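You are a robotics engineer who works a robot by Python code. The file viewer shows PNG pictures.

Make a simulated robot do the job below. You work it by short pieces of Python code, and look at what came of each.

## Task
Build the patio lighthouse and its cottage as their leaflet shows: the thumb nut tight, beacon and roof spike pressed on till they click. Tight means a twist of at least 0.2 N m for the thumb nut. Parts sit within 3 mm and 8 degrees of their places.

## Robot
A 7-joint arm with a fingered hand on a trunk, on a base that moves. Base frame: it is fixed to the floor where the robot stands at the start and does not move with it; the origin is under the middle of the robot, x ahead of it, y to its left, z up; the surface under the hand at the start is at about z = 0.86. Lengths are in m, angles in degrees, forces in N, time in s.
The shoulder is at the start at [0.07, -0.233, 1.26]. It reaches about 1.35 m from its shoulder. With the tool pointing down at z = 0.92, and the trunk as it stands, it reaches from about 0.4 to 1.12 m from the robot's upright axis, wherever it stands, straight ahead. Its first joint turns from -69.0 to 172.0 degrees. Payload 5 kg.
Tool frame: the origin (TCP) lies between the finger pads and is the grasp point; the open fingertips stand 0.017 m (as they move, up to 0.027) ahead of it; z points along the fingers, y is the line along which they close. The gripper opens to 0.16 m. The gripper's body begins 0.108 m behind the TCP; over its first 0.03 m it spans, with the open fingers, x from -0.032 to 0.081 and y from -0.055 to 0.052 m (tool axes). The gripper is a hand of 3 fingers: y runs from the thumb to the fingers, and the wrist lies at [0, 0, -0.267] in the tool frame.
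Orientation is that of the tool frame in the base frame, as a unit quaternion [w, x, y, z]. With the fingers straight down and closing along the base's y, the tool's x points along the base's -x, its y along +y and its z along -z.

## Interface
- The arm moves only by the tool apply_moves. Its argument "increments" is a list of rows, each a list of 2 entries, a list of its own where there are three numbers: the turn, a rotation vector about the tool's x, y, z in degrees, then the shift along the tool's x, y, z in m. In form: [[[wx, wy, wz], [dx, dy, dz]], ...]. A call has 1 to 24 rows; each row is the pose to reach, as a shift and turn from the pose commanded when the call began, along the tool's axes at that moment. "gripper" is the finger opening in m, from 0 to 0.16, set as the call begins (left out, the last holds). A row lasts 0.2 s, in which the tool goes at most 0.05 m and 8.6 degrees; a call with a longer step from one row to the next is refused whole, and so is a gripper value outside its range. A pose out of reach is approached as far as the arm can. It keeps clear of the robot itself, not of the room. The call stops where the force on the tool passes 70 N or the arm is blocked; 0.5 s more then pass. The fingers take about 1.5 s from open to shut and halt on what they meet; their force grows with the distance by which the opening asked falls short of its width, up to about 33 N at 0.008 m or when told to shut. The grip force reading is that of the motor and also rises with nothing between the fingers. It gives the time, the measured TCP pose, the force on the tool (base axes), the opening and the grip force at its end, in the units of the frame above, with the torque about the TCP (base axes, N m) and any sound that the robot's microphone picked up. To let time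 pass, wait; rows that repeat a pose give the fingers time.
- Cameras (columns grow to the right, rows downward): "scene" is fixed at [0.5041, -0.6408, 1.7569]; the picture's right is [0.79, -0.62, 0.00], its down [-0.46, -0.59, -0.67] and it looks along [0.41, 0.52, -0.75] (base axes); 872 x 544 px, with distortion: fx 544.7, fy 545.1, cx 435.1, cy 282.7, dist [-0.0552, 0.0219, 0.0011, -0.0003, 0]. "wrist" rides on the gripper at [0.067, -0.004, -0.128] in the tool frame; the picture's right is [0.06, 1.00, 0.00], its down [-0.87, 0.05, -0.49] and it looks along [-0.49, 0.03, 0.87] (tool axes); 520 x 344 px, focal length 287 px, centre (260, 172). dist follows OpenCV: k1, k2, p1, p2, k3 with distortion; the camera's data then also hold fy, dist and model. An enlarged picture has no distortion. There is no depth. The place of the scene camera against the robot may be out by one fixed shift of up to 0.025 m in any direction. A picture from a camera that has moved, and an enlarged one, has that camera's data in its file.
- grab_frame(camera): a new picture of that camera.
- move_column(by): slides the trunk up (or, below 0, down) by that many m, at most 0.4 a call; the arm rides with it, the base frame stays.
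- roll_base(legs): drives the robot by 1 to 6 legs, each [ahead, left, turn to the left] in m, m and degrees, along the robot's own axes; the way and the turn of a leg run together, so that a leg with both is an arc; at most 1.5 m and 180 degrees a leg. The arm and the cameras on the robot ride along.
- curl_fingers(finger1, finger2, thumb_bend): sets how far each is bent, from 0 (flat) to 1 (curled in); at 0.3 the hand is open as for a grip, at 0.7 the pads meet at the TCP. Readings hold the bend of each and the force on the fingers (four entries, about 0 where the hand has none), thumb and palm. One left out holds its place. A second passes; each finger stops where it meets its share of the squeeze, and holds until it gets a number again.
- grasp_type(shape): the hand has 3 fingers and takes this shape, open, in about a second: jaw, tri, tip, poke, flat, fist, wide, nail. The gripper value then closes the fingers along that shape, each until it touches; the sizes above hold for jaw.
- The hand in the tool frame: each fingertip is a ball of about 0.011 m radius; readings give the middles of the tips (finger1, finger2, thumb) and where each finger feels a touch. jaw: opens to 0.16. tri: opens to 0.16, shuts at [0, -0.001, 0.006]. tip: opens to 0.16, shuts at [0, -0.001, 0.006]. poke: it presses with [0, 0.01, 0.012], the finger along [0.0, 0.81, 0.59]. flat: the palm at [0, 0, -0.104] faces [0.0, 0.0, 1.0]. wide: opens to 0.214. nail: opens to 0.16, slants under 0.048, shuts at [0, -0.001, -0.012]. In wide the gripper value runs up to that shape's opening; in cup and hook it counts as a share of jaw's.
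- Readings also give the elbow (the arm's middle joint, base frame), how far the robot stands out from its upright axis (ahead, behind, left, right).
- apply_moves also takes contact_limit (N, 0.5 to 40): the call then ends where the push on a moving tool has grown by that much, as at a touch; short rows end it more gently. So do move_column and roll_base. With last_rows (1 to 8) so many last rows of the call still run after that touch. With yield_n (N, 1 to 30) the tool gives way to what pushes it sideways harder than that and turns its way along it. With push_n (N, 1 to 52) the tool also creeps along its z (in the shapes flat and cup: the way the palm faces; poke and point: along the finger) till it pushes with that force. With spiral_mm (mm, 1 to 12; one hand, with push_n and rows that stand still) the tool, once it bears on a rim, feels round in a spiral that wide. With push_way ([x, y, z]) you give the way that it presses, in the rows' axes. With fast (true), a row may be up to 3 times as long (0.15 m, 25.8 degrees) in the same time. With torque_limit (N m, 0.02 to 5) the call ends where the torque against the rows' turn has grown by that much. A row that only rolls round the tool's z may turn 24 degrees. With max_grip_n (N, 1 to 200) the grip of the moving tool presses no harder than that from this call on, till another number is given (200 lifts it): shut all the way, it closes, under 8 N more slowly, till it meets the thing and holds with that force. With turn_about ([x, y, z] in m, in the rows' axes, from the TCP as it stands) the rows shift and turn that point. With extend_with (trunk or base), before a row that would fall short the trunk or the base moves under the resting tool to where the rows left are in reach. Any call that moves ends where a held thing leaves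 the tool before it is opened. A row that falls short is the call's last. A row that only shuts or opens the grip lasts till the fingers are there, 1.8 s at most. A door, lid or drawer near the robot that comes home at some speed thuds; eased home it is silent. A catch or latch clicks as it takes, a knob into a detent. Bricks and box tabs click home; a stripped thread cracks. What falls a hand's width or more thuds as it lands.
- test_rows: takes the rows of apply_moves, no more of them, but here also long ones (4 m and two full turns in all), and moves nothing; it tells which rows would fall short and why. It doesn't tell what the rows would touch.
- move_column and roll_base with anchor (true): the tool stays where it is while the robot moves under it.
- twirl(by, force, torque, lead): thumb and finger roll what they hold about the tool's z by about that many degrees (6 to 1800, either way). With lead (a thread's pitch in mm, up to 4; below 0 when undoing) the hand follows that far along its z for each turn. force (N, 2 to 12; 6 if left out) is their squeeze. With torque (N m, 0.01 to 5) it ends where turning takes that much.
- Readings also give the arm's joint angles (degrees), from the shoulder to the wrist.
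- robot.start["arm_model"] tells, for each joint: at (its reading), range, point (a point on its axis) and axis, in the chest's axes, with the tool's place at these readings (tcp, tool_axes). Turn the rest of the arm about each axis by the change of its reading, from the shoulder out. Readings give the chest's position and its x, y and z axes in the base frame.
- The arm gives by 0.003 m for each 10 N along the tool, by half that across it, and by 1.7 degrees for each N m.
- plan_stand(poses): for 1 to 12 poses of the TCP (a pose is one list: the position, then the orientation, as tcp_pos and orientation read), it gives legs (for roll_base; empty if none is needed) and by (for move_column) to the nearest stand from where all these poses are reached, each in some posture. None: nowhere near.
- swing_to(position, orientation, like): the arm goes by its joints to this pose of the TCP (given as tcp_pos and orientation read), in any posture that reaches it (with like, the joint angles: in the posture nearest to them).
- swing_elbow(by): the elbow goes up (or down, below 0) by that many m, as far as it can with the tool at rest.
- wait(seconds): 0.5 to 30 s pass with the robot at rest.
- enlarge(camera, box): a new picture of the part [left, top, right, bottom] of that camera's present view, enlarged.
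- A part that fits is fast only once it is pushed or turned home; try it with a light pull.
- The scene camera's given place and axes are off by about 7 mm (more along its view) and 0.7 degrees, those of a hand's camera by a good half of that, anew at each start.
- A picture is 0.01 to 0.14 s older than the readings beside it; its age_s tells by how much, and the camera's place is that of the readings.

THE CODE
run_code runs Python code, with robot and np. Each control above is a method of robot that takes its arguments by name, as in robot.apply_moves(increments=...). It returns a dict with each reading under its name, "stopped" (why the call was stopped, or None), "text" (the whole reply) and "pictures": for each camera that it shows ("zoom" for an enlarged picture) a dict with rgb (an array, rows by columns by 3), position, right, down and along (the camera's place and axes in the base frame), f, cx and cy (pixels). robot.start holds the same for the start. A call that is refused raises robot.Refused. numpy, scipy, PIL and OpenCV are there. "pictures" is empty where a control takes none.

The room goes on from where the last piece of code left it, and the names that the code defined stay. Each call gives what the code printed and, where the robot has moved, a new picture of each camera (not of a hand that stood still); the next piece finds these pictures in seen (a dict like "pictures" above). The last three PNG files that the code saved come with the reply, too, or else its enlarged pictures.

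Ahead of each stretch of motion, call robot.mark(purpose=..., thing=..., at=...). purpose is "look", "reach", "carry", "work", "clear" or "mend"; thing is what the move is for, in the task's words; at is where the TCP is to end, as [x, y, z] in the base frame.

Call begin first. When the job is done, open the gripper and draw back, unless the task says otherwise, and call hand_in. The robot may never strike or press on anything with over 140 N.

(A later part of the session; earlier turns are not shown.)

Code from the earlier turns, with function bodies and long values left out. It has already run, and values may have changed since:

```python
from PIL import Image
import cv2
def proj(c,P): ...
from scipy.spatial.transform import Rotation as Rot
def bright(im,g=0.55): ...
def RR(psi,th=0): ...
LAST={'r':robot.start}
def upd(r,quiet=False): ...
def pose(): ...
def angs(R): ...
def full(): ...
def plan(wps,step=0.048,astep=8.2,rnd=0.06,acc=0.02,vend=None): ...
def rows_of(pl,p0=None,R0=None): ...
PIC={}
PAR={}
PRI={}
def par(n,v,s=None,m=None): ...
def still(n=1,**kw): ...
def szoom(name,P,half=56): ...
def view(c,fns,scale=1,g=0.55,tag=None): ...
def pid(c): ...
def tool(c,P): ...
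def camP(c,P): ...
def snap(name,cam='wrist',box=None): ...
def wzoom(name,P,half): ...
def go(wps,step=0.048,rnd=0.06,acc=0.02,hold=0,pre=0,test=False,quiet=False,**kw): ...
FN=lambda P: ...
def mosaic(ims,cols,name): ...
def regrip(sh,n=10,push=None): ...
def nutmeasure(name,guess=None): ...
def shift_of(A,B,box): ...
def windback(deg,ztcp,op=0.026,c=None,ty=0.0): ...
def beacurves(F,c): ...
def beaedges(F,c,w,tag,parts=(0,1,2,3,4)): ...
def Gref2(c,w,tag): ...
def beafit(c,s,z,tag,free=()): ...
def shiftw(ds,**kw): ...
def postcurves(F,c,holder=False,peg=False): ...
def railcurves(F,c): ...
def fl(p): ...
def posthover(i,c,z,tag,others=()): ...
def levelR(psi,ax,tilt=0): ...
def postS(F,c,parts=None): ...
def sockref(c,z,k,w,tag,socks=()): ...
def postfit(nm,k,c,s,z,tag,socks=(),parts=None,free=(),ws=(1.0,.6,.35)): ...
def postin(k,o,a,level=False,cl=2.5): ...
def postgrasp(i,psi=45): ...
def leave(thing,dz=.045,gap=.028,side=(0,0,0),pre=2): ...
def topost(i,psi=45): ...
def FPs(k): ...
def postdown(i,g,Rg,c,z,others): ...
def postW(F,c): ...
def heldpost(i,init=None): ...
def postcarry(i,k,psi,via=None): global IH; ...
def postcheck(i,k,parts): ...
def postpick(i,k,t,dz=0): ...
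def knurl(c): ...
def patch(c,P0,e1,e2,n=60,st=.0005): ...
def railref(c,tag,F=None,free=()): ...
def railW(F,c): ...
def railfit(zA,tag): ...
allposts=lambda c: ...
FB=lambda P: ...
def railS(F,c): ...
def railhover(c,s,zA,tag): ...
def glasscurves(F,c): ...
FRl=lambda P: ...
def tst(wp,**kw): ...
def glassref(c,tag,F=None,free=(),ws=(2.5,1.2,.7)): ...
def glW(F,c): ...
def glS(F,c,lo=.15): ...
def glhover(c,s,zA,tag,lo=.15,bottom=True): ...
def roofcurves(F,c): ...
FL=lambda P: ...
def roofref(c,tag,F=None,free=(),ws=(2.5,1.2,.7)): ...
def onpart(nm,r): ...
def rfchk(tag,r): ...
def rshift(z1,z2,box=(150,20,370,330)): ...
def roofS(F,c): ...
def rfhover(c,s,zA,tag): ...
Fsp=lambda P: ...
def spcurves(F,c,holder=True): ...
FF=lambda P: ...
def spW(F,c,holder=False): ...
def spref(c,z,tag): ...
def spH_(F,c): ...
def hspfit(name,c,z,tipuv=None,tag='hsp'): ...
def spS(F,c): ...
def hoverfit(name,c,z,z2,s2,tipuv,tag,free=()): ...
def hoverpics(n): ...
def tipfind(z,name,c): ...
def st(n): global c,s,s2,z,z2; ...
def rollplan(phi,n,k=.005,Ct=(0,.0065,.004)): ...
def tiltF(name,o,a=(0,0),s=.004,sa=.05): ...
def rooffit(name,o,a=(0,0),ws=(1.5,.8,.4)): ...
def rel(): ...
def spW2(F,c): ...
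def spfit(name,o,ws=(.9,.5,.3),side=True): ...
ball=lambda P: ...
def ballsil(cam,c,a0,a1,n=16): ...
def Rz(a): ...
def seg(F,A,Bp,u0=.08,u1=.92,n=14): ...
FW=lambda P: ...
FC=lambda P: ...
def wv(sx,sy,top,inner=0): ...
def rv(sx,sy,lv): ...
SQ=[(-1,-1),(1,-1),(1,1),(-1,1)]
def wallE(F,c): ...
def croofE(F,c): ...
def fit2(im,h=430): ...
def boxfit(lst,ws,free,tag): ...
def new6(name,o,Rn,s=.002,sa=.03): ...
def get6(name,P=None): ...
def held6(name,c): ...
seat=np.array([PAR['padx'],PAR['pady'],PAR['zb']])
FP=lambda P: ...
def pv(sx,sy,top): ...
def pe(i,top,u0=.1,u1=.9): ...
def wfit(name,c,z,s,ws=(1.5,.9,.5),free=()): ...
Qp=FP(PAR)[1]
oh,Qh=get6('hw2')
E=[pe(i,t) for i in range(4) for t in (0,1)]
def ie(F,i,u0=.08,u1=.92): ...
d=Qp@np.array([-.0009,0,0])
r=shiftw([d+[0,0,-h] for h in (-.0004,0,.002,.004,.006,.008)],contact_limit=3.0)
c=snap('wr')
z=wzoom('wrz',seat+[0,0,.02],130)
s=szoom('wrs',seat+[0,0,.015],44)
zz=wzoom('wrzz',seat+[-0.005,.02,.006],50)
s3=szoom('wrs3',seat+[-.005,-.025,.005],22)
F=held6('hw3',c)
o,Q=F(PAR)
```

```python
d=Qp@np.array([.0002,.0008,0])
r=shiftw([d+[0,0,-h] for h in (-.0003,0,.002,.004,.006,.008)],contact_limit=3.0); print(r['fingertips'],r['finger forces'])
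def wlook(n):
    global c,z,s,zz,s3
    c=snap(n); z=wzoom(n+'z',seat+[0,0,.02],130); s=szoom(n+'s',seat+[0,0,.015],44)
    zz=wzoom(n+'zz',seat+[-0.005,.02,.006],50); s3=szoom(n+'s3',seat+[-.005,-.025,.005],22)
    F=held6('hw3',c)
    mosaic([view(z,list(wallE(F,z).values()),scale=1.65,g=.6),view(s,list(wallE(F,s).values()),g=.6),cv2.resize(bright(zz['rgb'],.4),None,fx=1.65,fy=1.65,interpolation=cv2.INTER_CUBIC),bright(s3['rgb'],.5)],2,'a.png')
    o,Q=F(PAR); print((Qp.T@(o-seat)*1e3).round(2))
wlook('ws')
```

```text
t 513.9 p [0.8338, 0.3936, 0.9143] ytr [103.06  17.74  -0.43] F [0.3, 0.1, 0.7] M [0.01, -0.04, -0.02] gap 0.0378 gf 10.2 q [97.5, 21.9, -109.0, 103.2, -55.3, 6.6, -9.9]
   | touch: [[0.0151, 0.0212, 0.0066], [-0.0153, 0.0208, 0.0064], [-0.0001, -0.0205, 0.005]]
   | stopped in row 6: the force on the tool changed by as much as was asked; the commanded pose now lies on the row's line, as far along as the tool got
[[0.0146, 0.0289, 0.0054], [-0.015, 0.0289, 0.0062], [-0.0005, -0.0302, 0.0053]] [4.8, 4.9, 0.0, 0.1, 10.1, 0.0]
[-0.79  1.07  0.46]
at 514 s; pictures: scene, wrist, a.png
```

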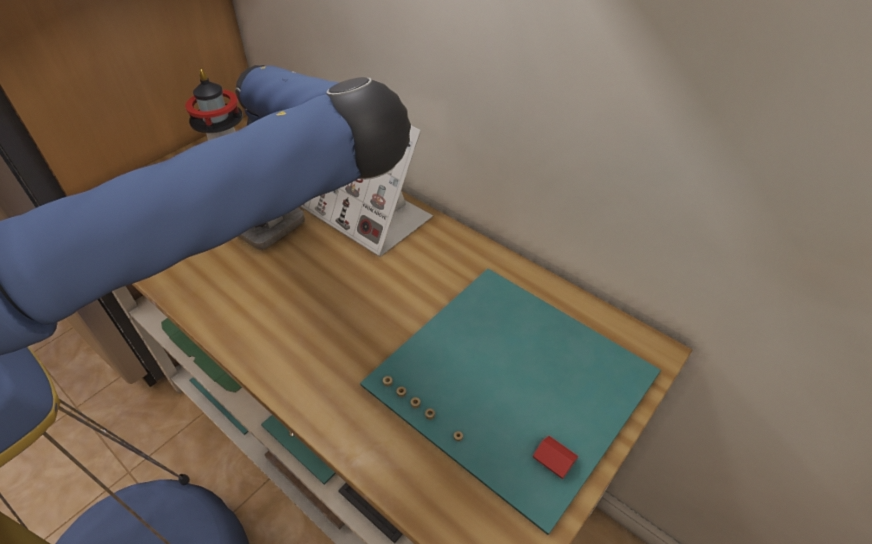

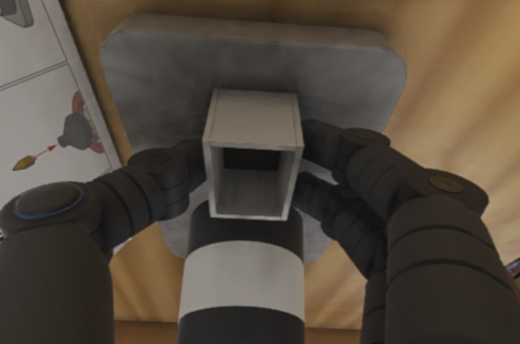

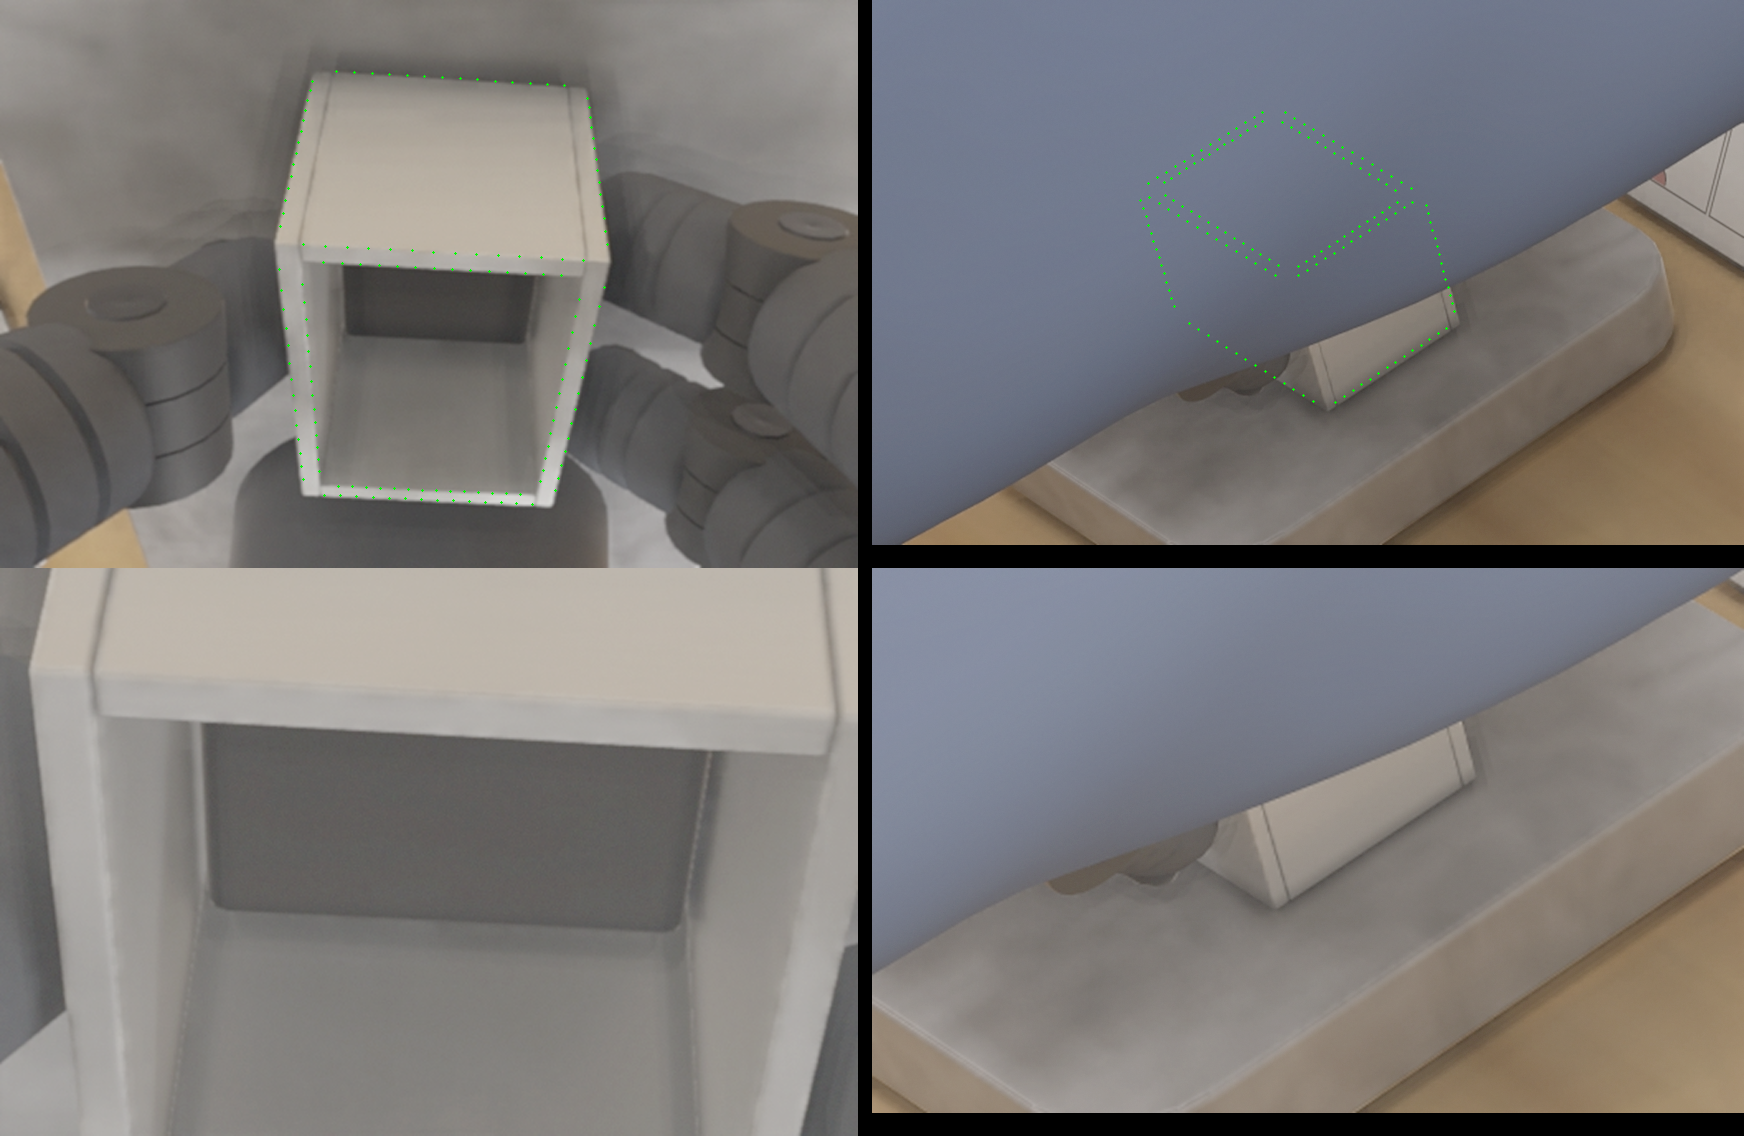

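```python
am=robot.start['arm_model']; print([k for k in LAST['r'].keys()])
def fk(q,r=None):
    r=LAST['r'] if r is None else r
    Ca=np.array(r['chest axes']).T; Cp=np.array(r['chest position']); T=np.eye(3); t=np.zeros(3); pts=[];axs=[]
    for P_,A_,q0,qq in zip(am['point'],am['axis'],am['at'],q):
        P_=T@np.array(P_)+t; A_=T@np.array(A_); pts.append(Cp+Ca@P_); axs.append(Ca@A_)
        D=Rot.from_rotvec(np.radians(qq-q0)*A_/np.linalg.norm(A_)).as_matrix(); T=D@T; t=D@(t-P_)+P_
    return np.array(pts),np.array(axs),Cp+Ca@(T@np.array(am['tcp'])+t),Ca@T@np.array(am['tool_axes']).T
pts,axs,tc,Rt=fk(LAST['r']['joint angles']); print(pts.round(3),axs.round(2),tc)
sf=snap('wsf','scene',[205,55,335,55+130*544/872]); im=bright(sf['rgb'],.5).copy(); C=camP(sf,PAR)
for j,rr in [(4,.045),(5,.04),(6,.035)]:
    u,v=proj(C,pts[j]); d=(pts[j]-C['position'])@C['along']; cv2.circle(im,(int(u),int(v)),int(C['f']*rr/d),(0,255,0),1); cv2.circle(im,(int(u),int(v)),3,(255,0,0),-1)
Image.fromarray(im).save('a.png')
```

```text
['stopped', 'text', 'clock', 'tcp_pos', 'orientation', 'wrist_force', 'wrist_torque', 'finger_gap', 'grasp_force', 'shape', 'bend', 'finger forces', 'fingertips', 'touch', 'joint angles', 'elbow', "joints allow a turn about the tool's z of", 'trunk travel left (down, up)', 'robot x, y, heading', 'stands out', 'chest position', 'chest axes', 'stopped in row 6', 'pictures']
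[[ 0.241  0.037  1.33 ]
 [ 0.257 -0.05   1.329]
 [ 0.421 -0.082  1.349]
 [ 0.813 -0.122  1.386]
 [ 0.846  0.284  1.263]
 [ 0.85   0.313  1.173]
 [ 0.846  0.329  1.121]] [[ 0.19 -0.98 -0.  ]
 [ 0.13  0.03 -0.99]
 [ 0.97 -0.19  0.12]
 [-0.06  0.29  0.95]
 [ 1.    0.03  0.05]
 [-0.04  0.95  0.3 ]
 [-0.07  0.3  -0.95]] [0.8307 0.3922 0.9194]
at 514 s; pictures: a.png
```

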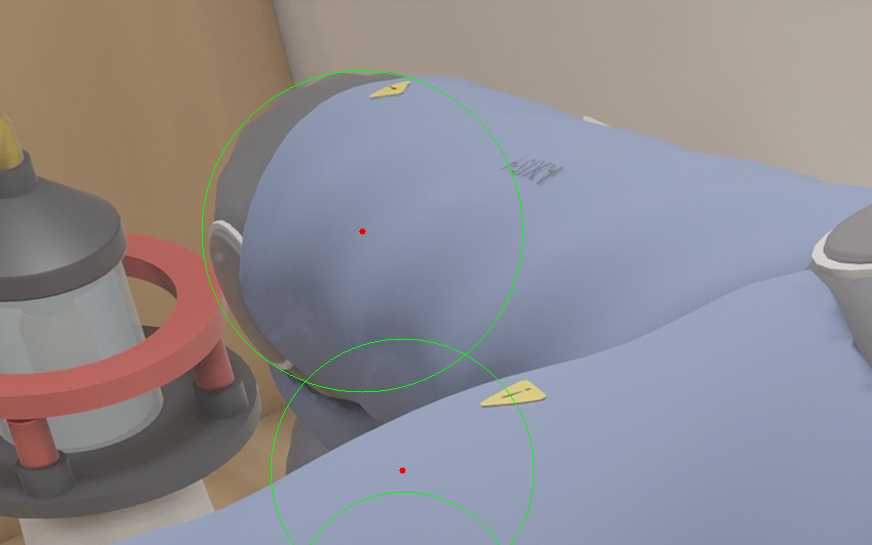

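```python
Qc=FC(PAR)[1]; Rc=RR(90+np.degrees(PAR['cra']),0); gc=FC(PAR)[0]+Qc@np.array([0,-.009,.0142]); tc_=gc-Rc@np.array([0,-.0007,.0058]); hv=tc_+[0,0,.036]
p,R=pose()
wp=[(p+Qp@np.array([0,-.012,.03]),R),(p+Qp@np.array([0,-.10,.06]),R),((.89,-.05,.985),None),(hv+[-.008,.06,.02],Rc),(hv,Rc)]
print(tst(wp,acc=.02),tc_)
pl=plan(wp,step=.0497,acc=.02)[::3]+[(hv,Rc),(tc_-[0,0,.003],Rc),(tc_+[0,0,.05],Rc),(np.array([.88,0,.985]),Rc)]
Rr=RR(90+PAR['pada'],5); tr=seat+Qp@np.array([0,-.009,.04+.012]); pl+=[(tr+[0,-.05,.03],Rr),(tr,Rr)]
print(robot.test_rows(increments=rows_of(pl))['text'][:500])
```

```text
(21, 'every row is in reach') [ 0.9296 -0.4626  0.8888]
every row is in reach
fingertips at the last pose, as now bent (base frame): [[0.811, 0.365, 0.928], [0.804, 0.394, 0.931], [0.865, 0.392, 0.93]]
at 514 s; pictures: scene, wrist
```

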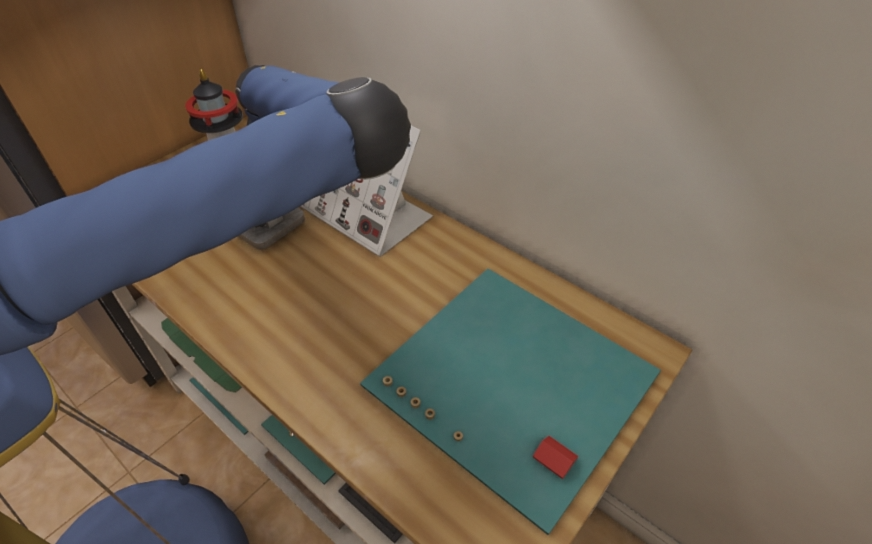

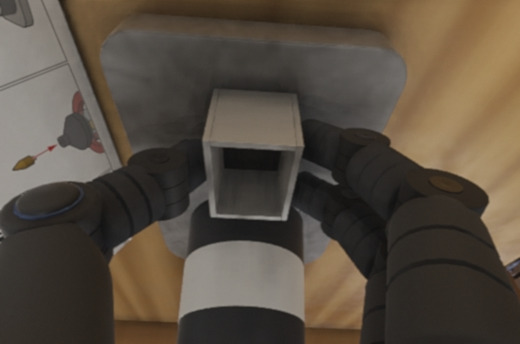

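```python
p,R=pose(); q1=p+Qp@np.array([0,-.014,.032])
robot.mark(purpose='clear',thing='cottage walls',at=fl(q1))
pl=[(p,R)]*2+[(p+(q1-p)*f,R) for f in (.25,.6,1)]
r=upd(robot.apply_moves(increments=rows_of(pl),gripper=.060))
c=snap('wl'); z=wzoom('wlz',seat+[0,0,.02],110)
robot.mark(purpose='reach',thing='cottage roof',at=fl(tc_))
wp=[(p+Qp@np.array([0,-.10,.062]),R),((.89,-.05,.985),None),(hv+[-.008,.06,.02],Rc),(hv,Rc)]
r=go(wp,step=.0497,acc=.025); print(r['fingertips'])
c=snap('ch'); z=wzoom('chz',gc+[0,.009,.003],110); s=szoom('wallsOn',seat+[0,0,.02],36); sf=snap('chf','scene',[500,240,740,240+150])
for i in range(3): PRI[pid(c)+str(i)]=(0,.002)
par('ox',PAR['padx'],.002); par('oy',PAR['pady'],.002); par('oa',np.radians(PAR['pada']),.03); par('oz',PAR['zb'],.0005)
FO=lambda P:(np.array([P['ox'],P['oy'],P['oz']]),Rz(P['oa']))
mosaic([view(z,list(croofE(FC,z).values()),scale=1.65,g=.6),view(s,list(wallE(FO,s).values()),g=.6),view(PIC['wlz'],list(wallE(FO,PIC['wlz']).values()),scale=1.65,g=.6),bright(sf['rgb'],.5)],2,'a.png')
```

```text
t 516.9 p [0.8359, 0.3786, 0.9465] ytr [103.06  17.74  -0.43] F [0.1, 0.1, 0.3] M [0.01, 0.01, 0.0] gap 0.059 gf 0.0 q [99.4, 23.7, -107.8, 104.8, -56.9, 8.3, -9.6]
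t 522.0 p [0.931, -0.4611, 0.922] ytr [100.55   0.07   0.09] F [0.1, -0.4, -0.6] M [0.03, 0.02, -0.02] gap 0.0591 gf 0.1 q [116.0, 75.5, -128.8, 86.5, -76.7, 6.8, -79.9]
[[0.0155, 0.0401, 0.0055], [-0.015, 0.0397, 0.006], [0.0, -0.0407, 0.0053]]
at 522 s; pictures: scene, wrist, a.png
```

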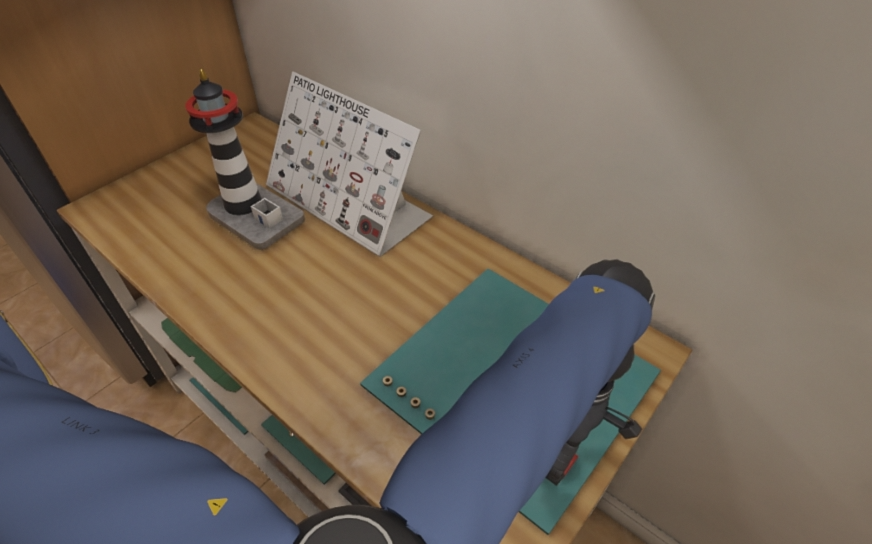

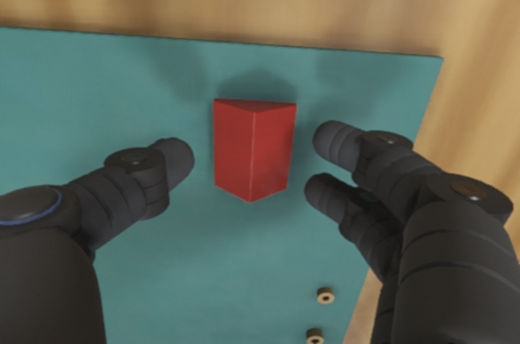

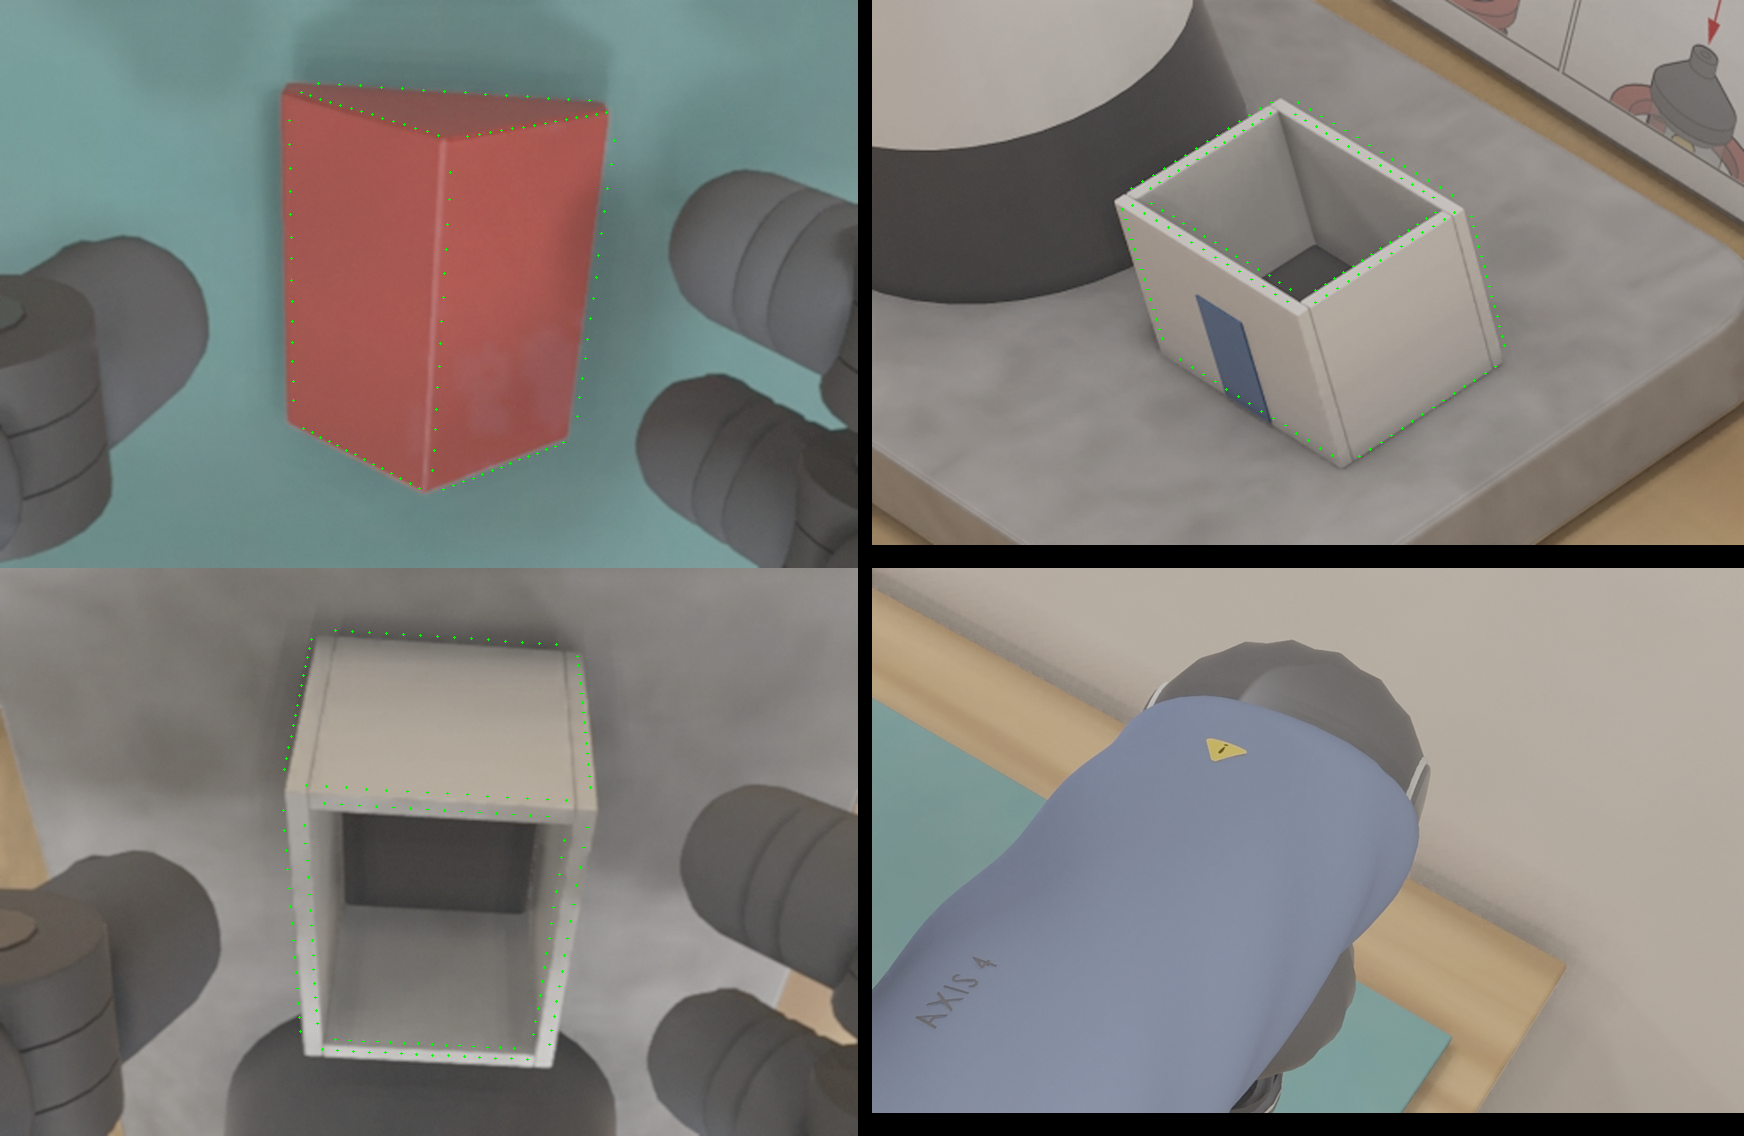

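```python
for i in range(3): PRI[pid(PIC['wl'])+str(i)]=(0,.001)
boxfit([('wallsOn',wallE,FO),('wlz',wallE,FO)],(1.6,1.2,.8,.5),['ox','oy','oa','oz',pid(PIC['wl'])],'wo'); print(np.degrees(PAR['oa']))
PIC['wgr2']=PIC['wgr']; 
boxfit([('chz',croofE,FC)],(1.6,1.2,.8),[pid(c)],'ch')
boxfit([('chz',croofE,FC)],(.6,.4),[pid(c),'cr'],'ch')
sg=snap('chg','scene',[510,310,690,310+112.3+60]); im=bright(sg['rgb'],.45).copy(); p,R=tool(c,PAR); C=camP(sg,PAR)
for zz_,rr in [(-.108,.035),(-.14,.035),(-.167,.035),(-.19,.035),(-.212,.035),(-.24,.04)]:
    t=np.linspace(0,2*np.pi,90); X=p+np.stack([rr*np.cos(t),rr*np.sin(t),zz_+0*t],1)@R.T
    for u,v in proj(C,X): cv2.circle(im,(int(u),int(v)),1,(0,255,0),-1)
pts,axs,tcf,Rt=fk(LAST['r']['joint angles']); P6=p-R[:,2]*.267; u,v=proj(C,P6); cv2.circle(im,(int(u),int(v)),int(C['f']*.04/((P6-C['position'])@C['along'])),(255,0,0),1)
Image.fromarray(im).save('b.png')
mosaic([view(z,list(croofE(FC,z).values()),scale=1.65,g=.6),view(s,list(wallE(FO,s).values()),g=.6)],2,'a.png')
print(tool(c,PAR)[0]-pose()[0])
```

```text
bad: 
q153_0=-0.0004(0.2) q153_1=-0.0007(0.5) q153_2=-0.0013(0.4) q153_3=-0.0001(1.1) q153_4=0.0001(1.2) q153_5=-0.0001(1.2) ox=0.8331(0.1) oy=0.3938(0.5) oa=0.2235(2.3) oz=0.8841(0.4)
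12.807493540705524
bad: chchzr:0.47 chchzg-11:0.46
q154_0=-0.0012(0.1) q154_1=-0.0006(0.1) q154_2=0.0006(0.3) q154_3=0.0004(1.2) q154_4=-0.0001(1.2) q154_5=-0.0004(1.1)
bad: crcroofw2g-11:0.39 chchzr:0.41
crx=0.9287(0.2) cry=-0.4536(0.1) cra=0.1821(1.8) crl=0.0596(0.1) crw=0.0500(0.1) cr0=0.0079(0.4) cr1=0.0121(0.3) cr2=0.0311(0.3) q154_0=-0.0012(0.2) q154_1=-0.0005(0.2) q154_2=0.0005(0.3) q154_3=0.0002(1.2) q154_4=-0.0003(1.2) q154_5=-0.0002(1.2)
[-0.0019  0.0004  0.0006]
at 522 s; pictures: b.png, a.png
```

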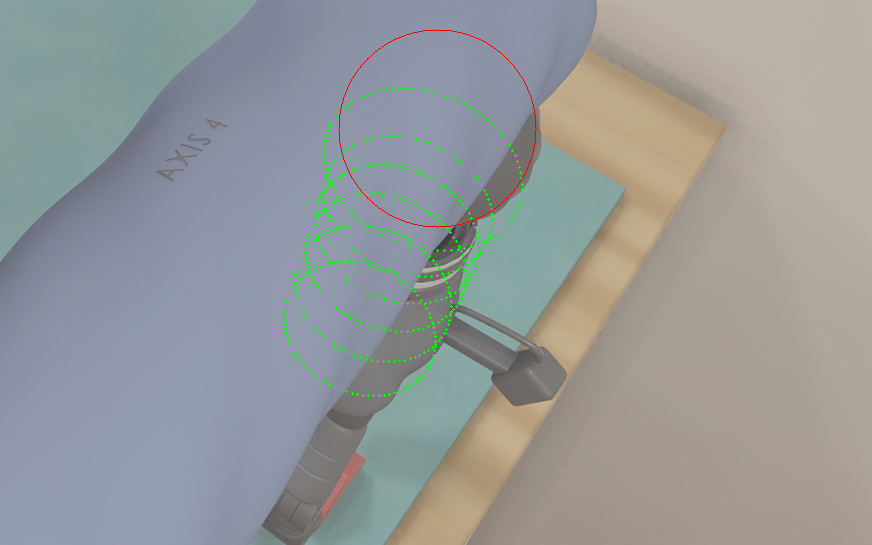

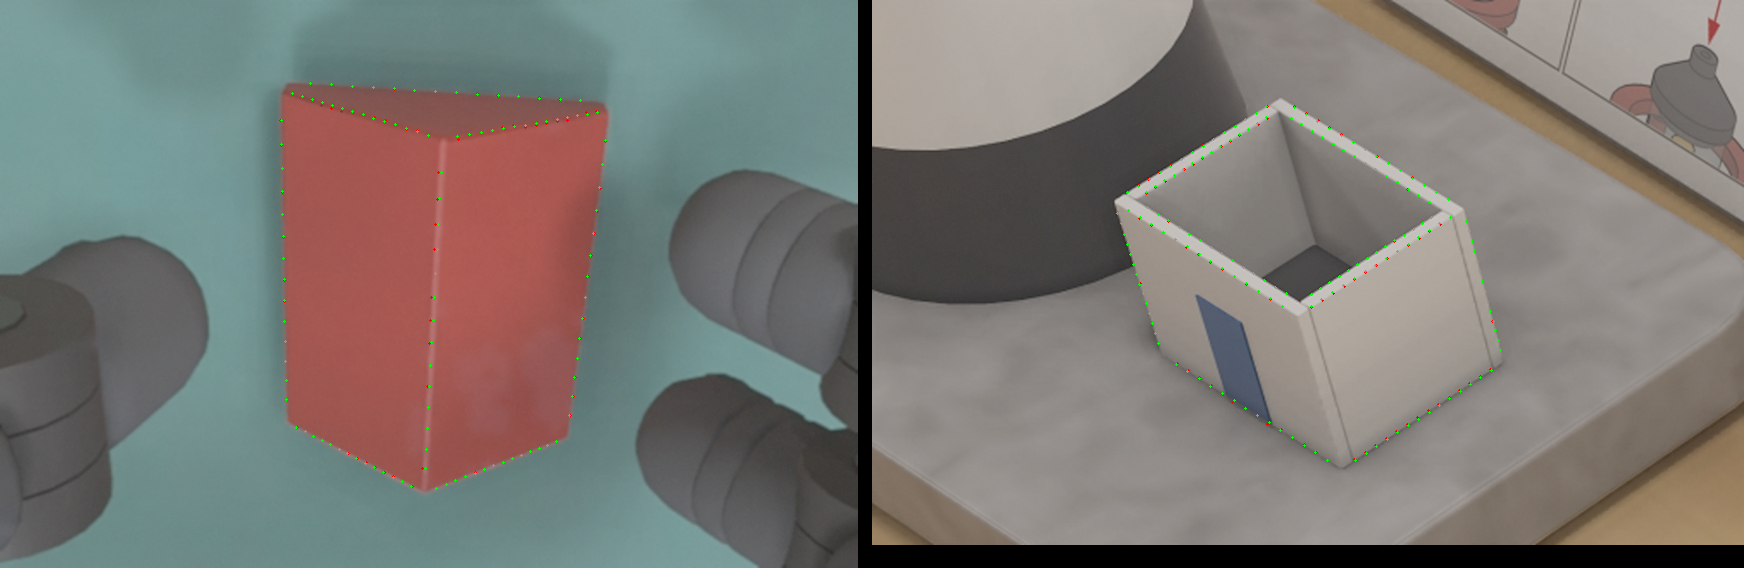

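```python
Qc=FC(PAR)[1]; gc=FC(PAR)[0]+Qc@np.array([0,-.009,.0142]); tc_=gc-Rc@np.array([0,-.0005,.0058]); p,R=tool(c,PAR); d=tc_-p; print(d)
r=shiftw([d*[f,f,0]+[0,0,-h] for f,h in [(.6,.005),(1,.010),(1,.015),(1,.02),(1,.025),(1,.029),(1,.032),(1,.034),(1,.0355)]],contact_limit=2.0); print(r['fingertips'],r['finger forces'],r.get('touch'))
c=snap('cg'); z=wzoom('cgz',gc+[0,.009,.003],130)
for i in range(3): PRI[pid(c)+str(i)]=(0,.002)
boxfit([('cgz',croofE,FC)],(1.6,1.2,.8,.5),[pid(c)],'cg')
p,R=tool(c,PAR); print('tcp',p,'roof centre in tool',R.T@(FC(PAR)[0]-p))
s=szoom('cgs',gc,30)
mosaic([view(z,list(croofE(FC,z).values()),scale=1.65,g=.6),bright(s['rgb'],.5)],2,'a.png')
```

```text
[ 0.0007 -0.0018 -0.0338]
t 524.7 p [0.9309, -0.4638, 0.8875] ytr [100.55   0.07   0.09] F [-0.6, 0.4, -0.1] M [0.0, 0.04, -0.01] gap 0.059 gf 0.0 q [113.7, 74.8, -130.8, 85.5, -72.5, 7.1, -79.9]
   | stopped in row 9: the force on the tool changed by as much as was asked; the commanded pose now lies on the row's line, as far along as the tool got
[[0.0155, 0.0401, 0.0055], [-0.015, 0.0397, 0.006], [0.0, -0.0407, 0.0053]] [0.1, 0.1, 0.0, 0.0, 0.0, 0.1] None
bad: cgcgzr:0.41 cgcgzg-1-1:0.38 cgcgzg-11:0.43
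q155_0=-0.0002(0.1) q155_1=-0.0006(0.2) q155_2=0.0008(0.2) q155_3=0.0005(1.2) q155_4=-0.0003(1.2) q155_5=-0.0003(1.1)
tcp [ 0.9301 -0.4644  0.8886] roof centre in tool [-0.0109 -0.0006  0.0199]
at 525 s; pictures: scene, wrist, a.png
```

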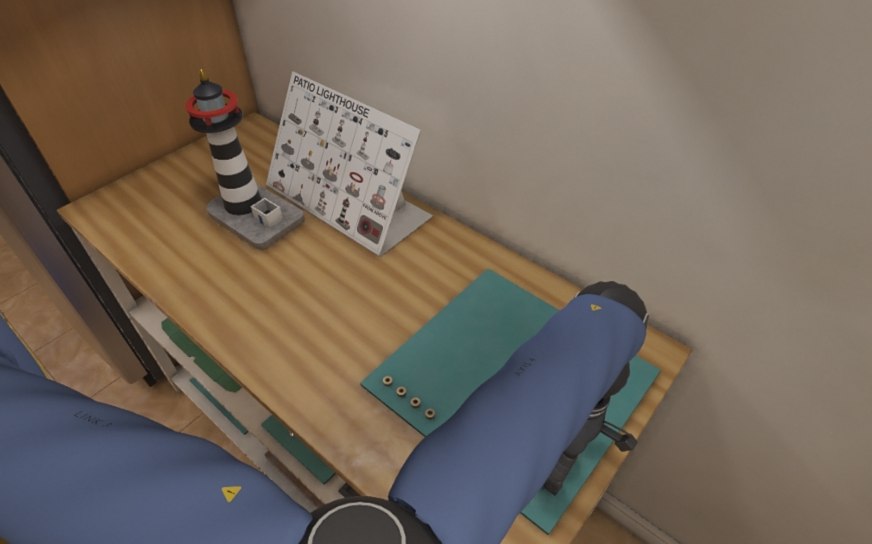

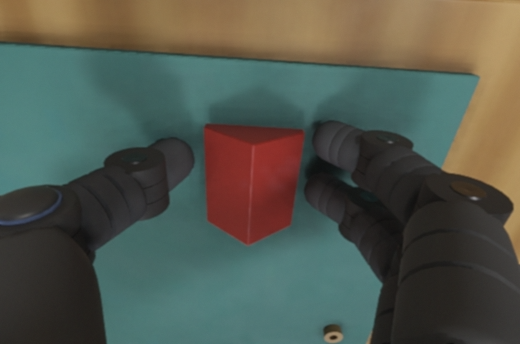

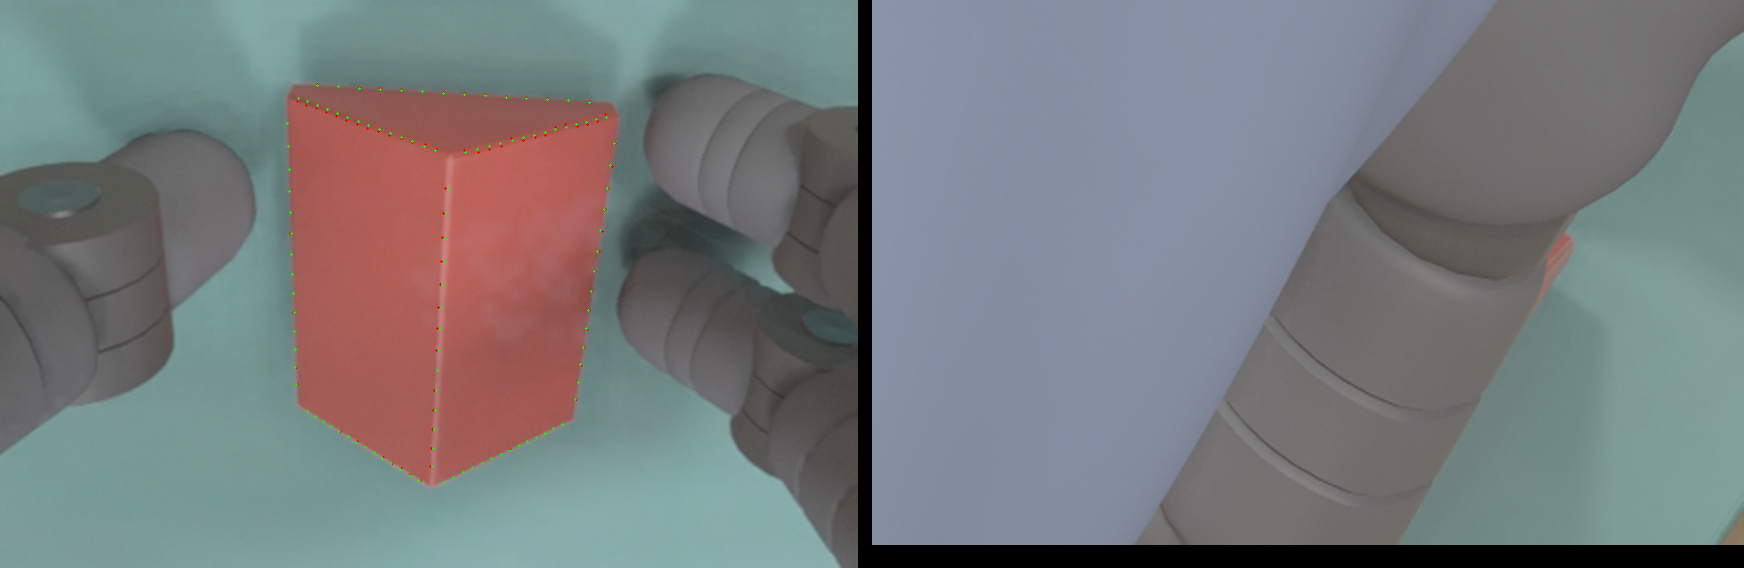

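```python
r=still(1,gripper=0.0,max_grip_n=7); print(r['fingertips'],r['finger forces'],r.get('touch'))
p,R=tool(PIC['cg'],PAR); o,Q=FC(PAR); new6('hc1',R.T@(o-p),R.T@Q)
c=snap('cc'); z=wzoom('ccz',gc+[0,.009,.003],130)
def croofE2(F,c): return {k:v for k,v in croofE(F,c).items() if k!='r'}|{'r':croofE(F,c)['r']}
boxfit([('ccz',croofE,held6('hc1',c))],(1.6,1.2,.8,.5),['hc1'],'hc1')
Image.fromarray(view(z,list(croofE(held6('hc1',c),z).values()),scale=1.65,g=.6)).save('a.png')
```

```text
t 525.8 p [0.931, -0.4638, 0.8874] ytr [100.55   0.07   0.09] F [-0.3, -0.9, 1.1] M [0.03, 0.03, 0.0] gap 0.046 gf 6.9 q [113.7, 74.8, -130.8, 85.5, -72.5, 7.1, -79.9]
   | mean force: [-0.31, -0.23, 0.51]
   | touch: [[0.0148, 0.0268, 0.0089], [-0.0144, 0.0251, 0.0084], [-0.0004, -0.025, 0.0081]]
[[0.0152, 0.0335, 0.0058], [-0.0154, 0.0347, 0.006], [-0.0001, -0.0343, 0.0049]] [3.0, 2.9, 0.0, 0.0, 4.7, 0.0] [[0.0148, 0.0268, 0.0089], [-0.0144, 0.0251, 0.0084], [-0.0004, -0.025, 0.0081]]
bad: 
hc1x=-0.0102(0.3) hc1y=-0.0006(0.1) hc1z=0.0191(0.4) hc1a=-0.0142(5.2) hc1b=0.0196(5.9) hc1c=-0.0053(3.1)
at 526 s; pictures: scene, wrist, a.png
```

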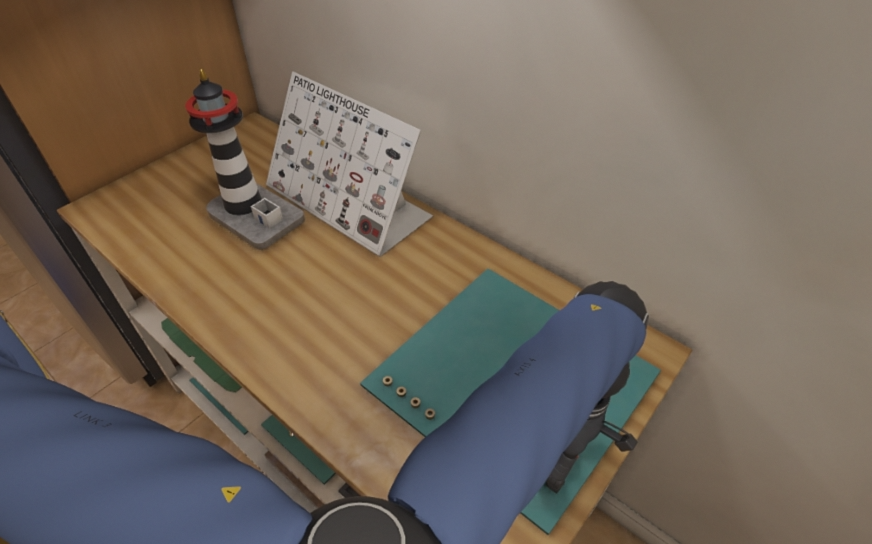

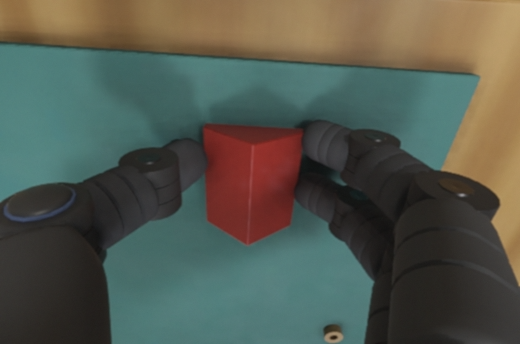

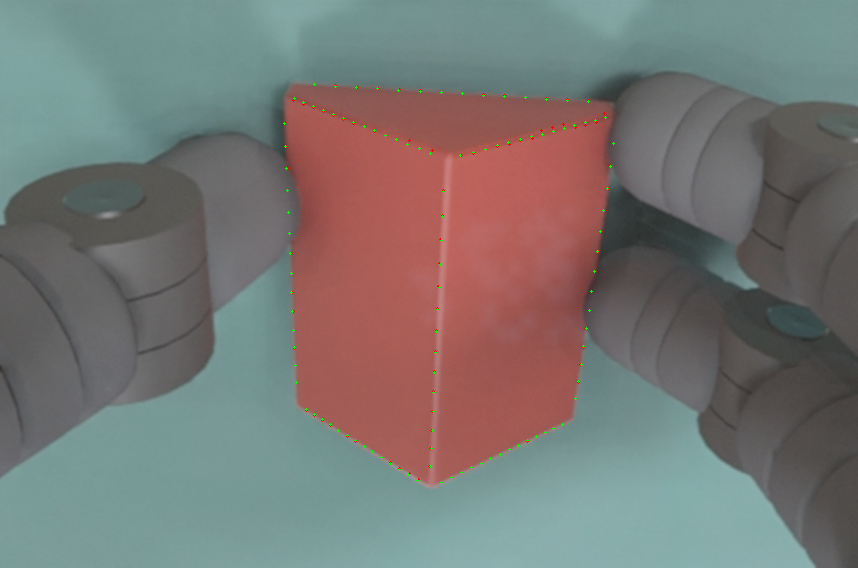

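```python
seatR=np.array([PAR['ox'],PAR['oy'],PAR['oz']+PAR['cwh']-PAR['cr0']]); Qo=FO(PAR)[1]
robot.mark(purpose='carry',thing='cottage roof',at=fl(seatR+Qo@np.array([0,-.0105,.0195])))
r=shiftw([[0,0,.003],[0,0,.009],[0,0,.015]]); print(r['fingertips'],r['finger forces'],r.get('touch'))
cz=PIC['ccz']
def samezoom(n):
    w=robot.grab_frame(camera='wrist')['pictures']['wrist']; return snap(n,'wrist',[122,98,382,270])
c=snap('cl'); z=samezoom('clz'); o_,Q_=get6('hc1'); new6('hc2',o_,Q_)
boxfit([('clz',croofE,held6('hc2',c))],(1.6,1.2,.8,.5),['hc2'],'hc2')
Image.fromarray(view(z,list(croofE(held6('hc2',c),z).values()),scale=1.65,g=.6)).save('a.png')
for n in ('hc1','hc2'):
    o_,Q_=get6(n); print(n,[ (o_+Q_@np.array([sx*.025,sy*.015-.0105,.0121])).round(4).tolist() for sx,sy in ((1,0),(-1,-1),(-1,1))])
```

```text
t 526.8 p [0.9324, -0.4623, 0.904] ytr [100.55   0.07   0.09] F [0.2, 0.1, -0.5] M [-0.01, 0.0, 0.03] gap 0.0459 gf 7.2 q [114.8, 75.1, -130.1, 85.8, -74.2, 7.0, -80.0]
   | touch: [[0.015, 0.025, 0.0064], [-0.0156, 0.0249, 0.0073], [-0.0002, -0.025, 0.0066]]
[[0.0152, 0.0335, 0.0058], [-0.0154, 0.0347, 0.006], [-0.0001, -0.0343, 0.0049]] [3.1, 3.0, 0.0, 0.0, 6.1, 0.0] [[0.015, 0.025, 0.0064], [-0.0156, 0.0249, 0.0073], [-0.0002, -0.025, 0.0066]]
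bad: 
hc2x=-0.0101(0.3) hc2y=-0.0006(0.1) hc2z=0.0191(0.4) hc2a=0.0005(5.1) hc2b=0.0075(5.3) hc2c=0.0027(3.0)
hc1 [[-0.0, -0.0258, 0.0071], [0.0152, 0.0241, 0.0061], [-0.0148, 0.0242, 0.0067]]
hc2 [[0.0001, -0.0258, 0.007], [0.0151, 0.0242, 0.0059], [-0.0149, 0.0242, 0.0067]]
at 527 s; pictures: scene, wrist, a.png
```

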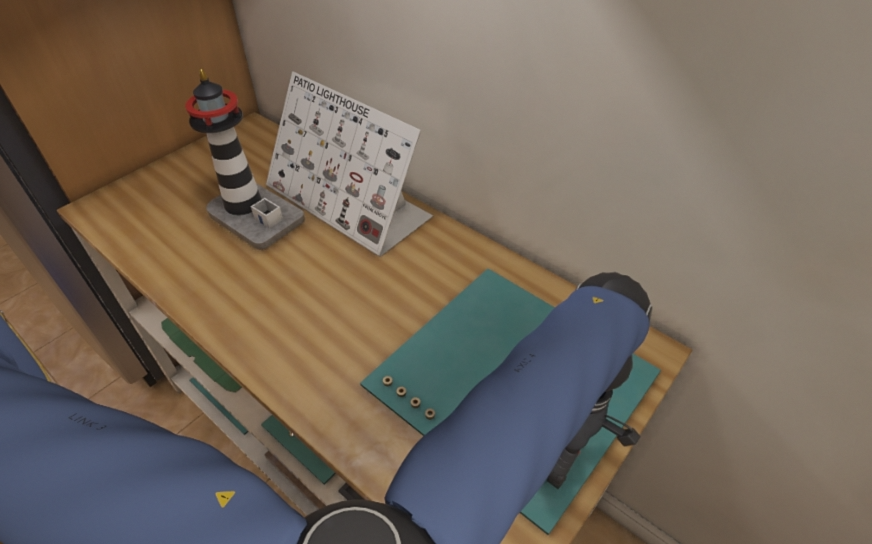

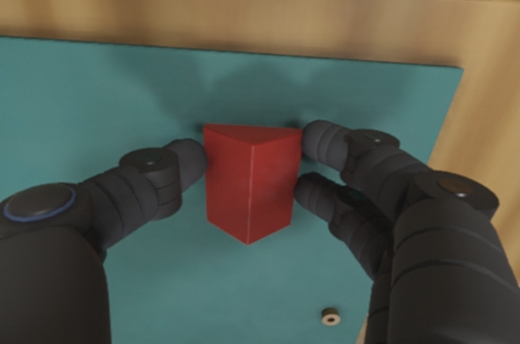

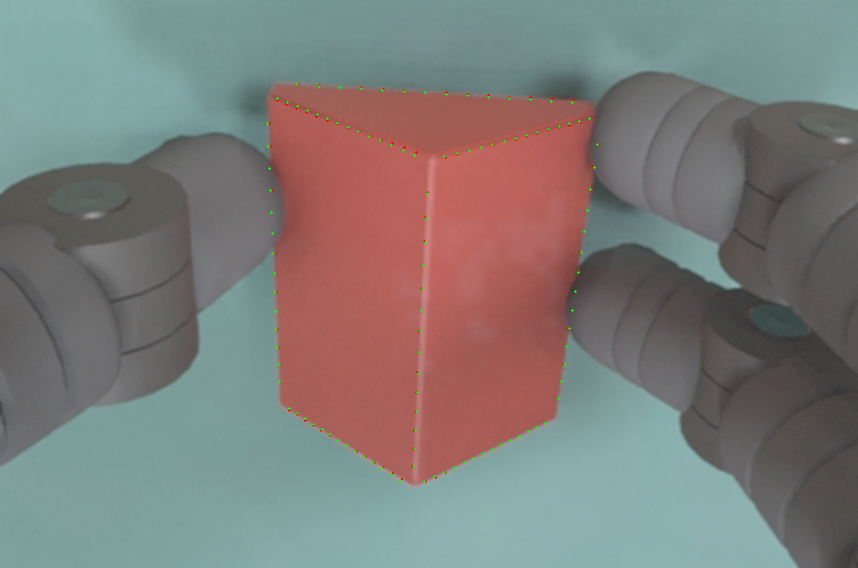

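```python
oh,Qh=get6('hc2'); Qt=Qo@Rot.from_euler('x',2.5,degrees=True).as_matrix(); Rr=Qt@Qh.T; print(angs(Rr))
hv=np.array([PAR['ox'],PAR['oy'],PAR['oz']+PAR['cwh']+.008])-Rr@oh; print(hv)
wp=[((.915,-.33,.935),None),((.875,.05,.952),None),(hv+Qo@np.array([0,-.07,.008]),Rr),(hv+Qo@np.array([0,-.012,.005]),Rr,.025),(hv,Rr,.012)]
print(tst(wp,acc=.018))
```

```text
[102.71   4.07   0.78]
[0.8347 0.3825 0.9502]
(22, 'every row is in reach')
at 527 s; pictures: scene, wrist
```

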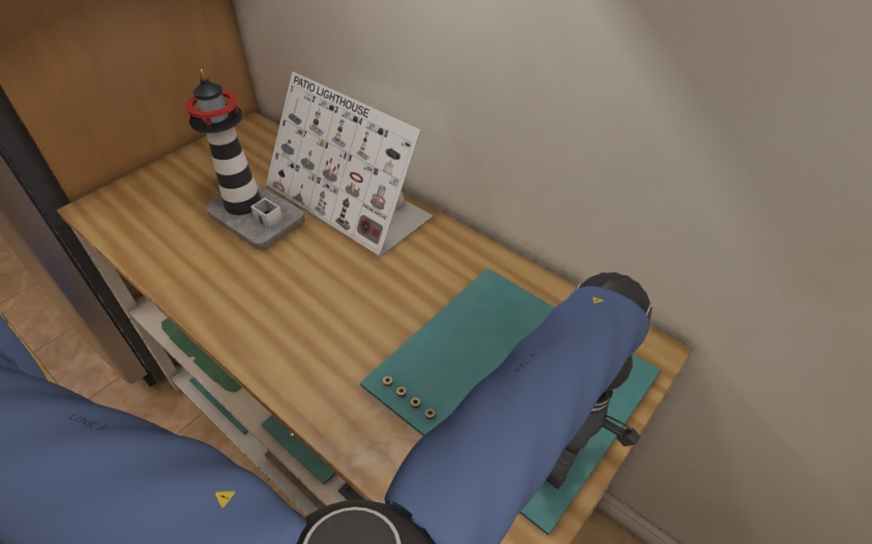

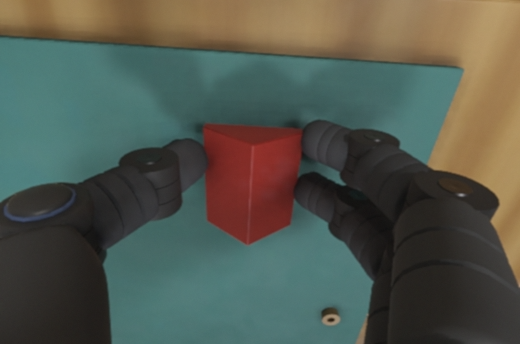

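```python
Qt=Qo@Rot.from_euler('x',1.5,degrees=True).as_matrix(); Rr=Qt@Qh.T
hv=np.array([PAR['ox'],PAR['oy'],PAR['oz']+PAR['cwh']+.008])-Rr@oh
wp=[((.915,-.33,.935),None),((.875,.05,.952),None),(hv+Qo@np.array([0,-.07,.008]),Rr),(hv+Qo@np.array([0,-.012,.005]),Rr,.025),(hv,Rr,.012)]
r=go(wp,step=.0497,acc=.018); print(r['fingertips'],r['finger forces'],r.get('touch'),r['elbow'])
top_=np.array([PAR['ox'],PAR['oy'],PAR['oz']+PAR['cwh']])
c=snap('cp'); z=wzoom('cpz',top_+[0,0,.005],130); s=szoom('cps',top_,40); sf=snap('cpf','scene',[150,40,390,40+150])
new6('hc3',oh,Qh,s=.001,sa=.02); F=held6('hc3',c)
mosaic([view(z,list(croofE(F,z).values())+list(wallE(FO,z).values()),scale=1.65,g=.6),view(s,list(croofE(F,s).values())+list(wallE(FO,s).values()),g=.6),bright(sf['rgb'],.6)],2,'a.png')
```

```text
t 532.3 p [0.8355, 0.3822, 0.9478] ytr [102.73   3.01   0.82] F [-0.5, -0.1, 0.1] M [-0.01, -0.04, -0.01] gap 0.0455 gf 6.9 q [102.7, 14.3, -109.3, 101.3, -68.8, 8.0, -4.9]
   | touch: [[0.0154, 0.0246, 0.0069], [-0.0152, 0.0246, 0.007], [0.0002, -0.025, 0.0058]]
[[0.0152, 0.0335, 0.0058], [-0.0154, 0.0347, 0.006], [-0.0001, -0.0343, 0.0049]] [2.9, 3.1, 0.0, 0.0, 5.8, 0.0] [[0.0154, 0.0246, 0.0069], [-0.0152, 0.0246, 0.007], [0.0002, -0.025, 0.0058]] [0.8076, -0.047, 1.4346]
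at 532 s; pictures: scene, wrist, a.png
```

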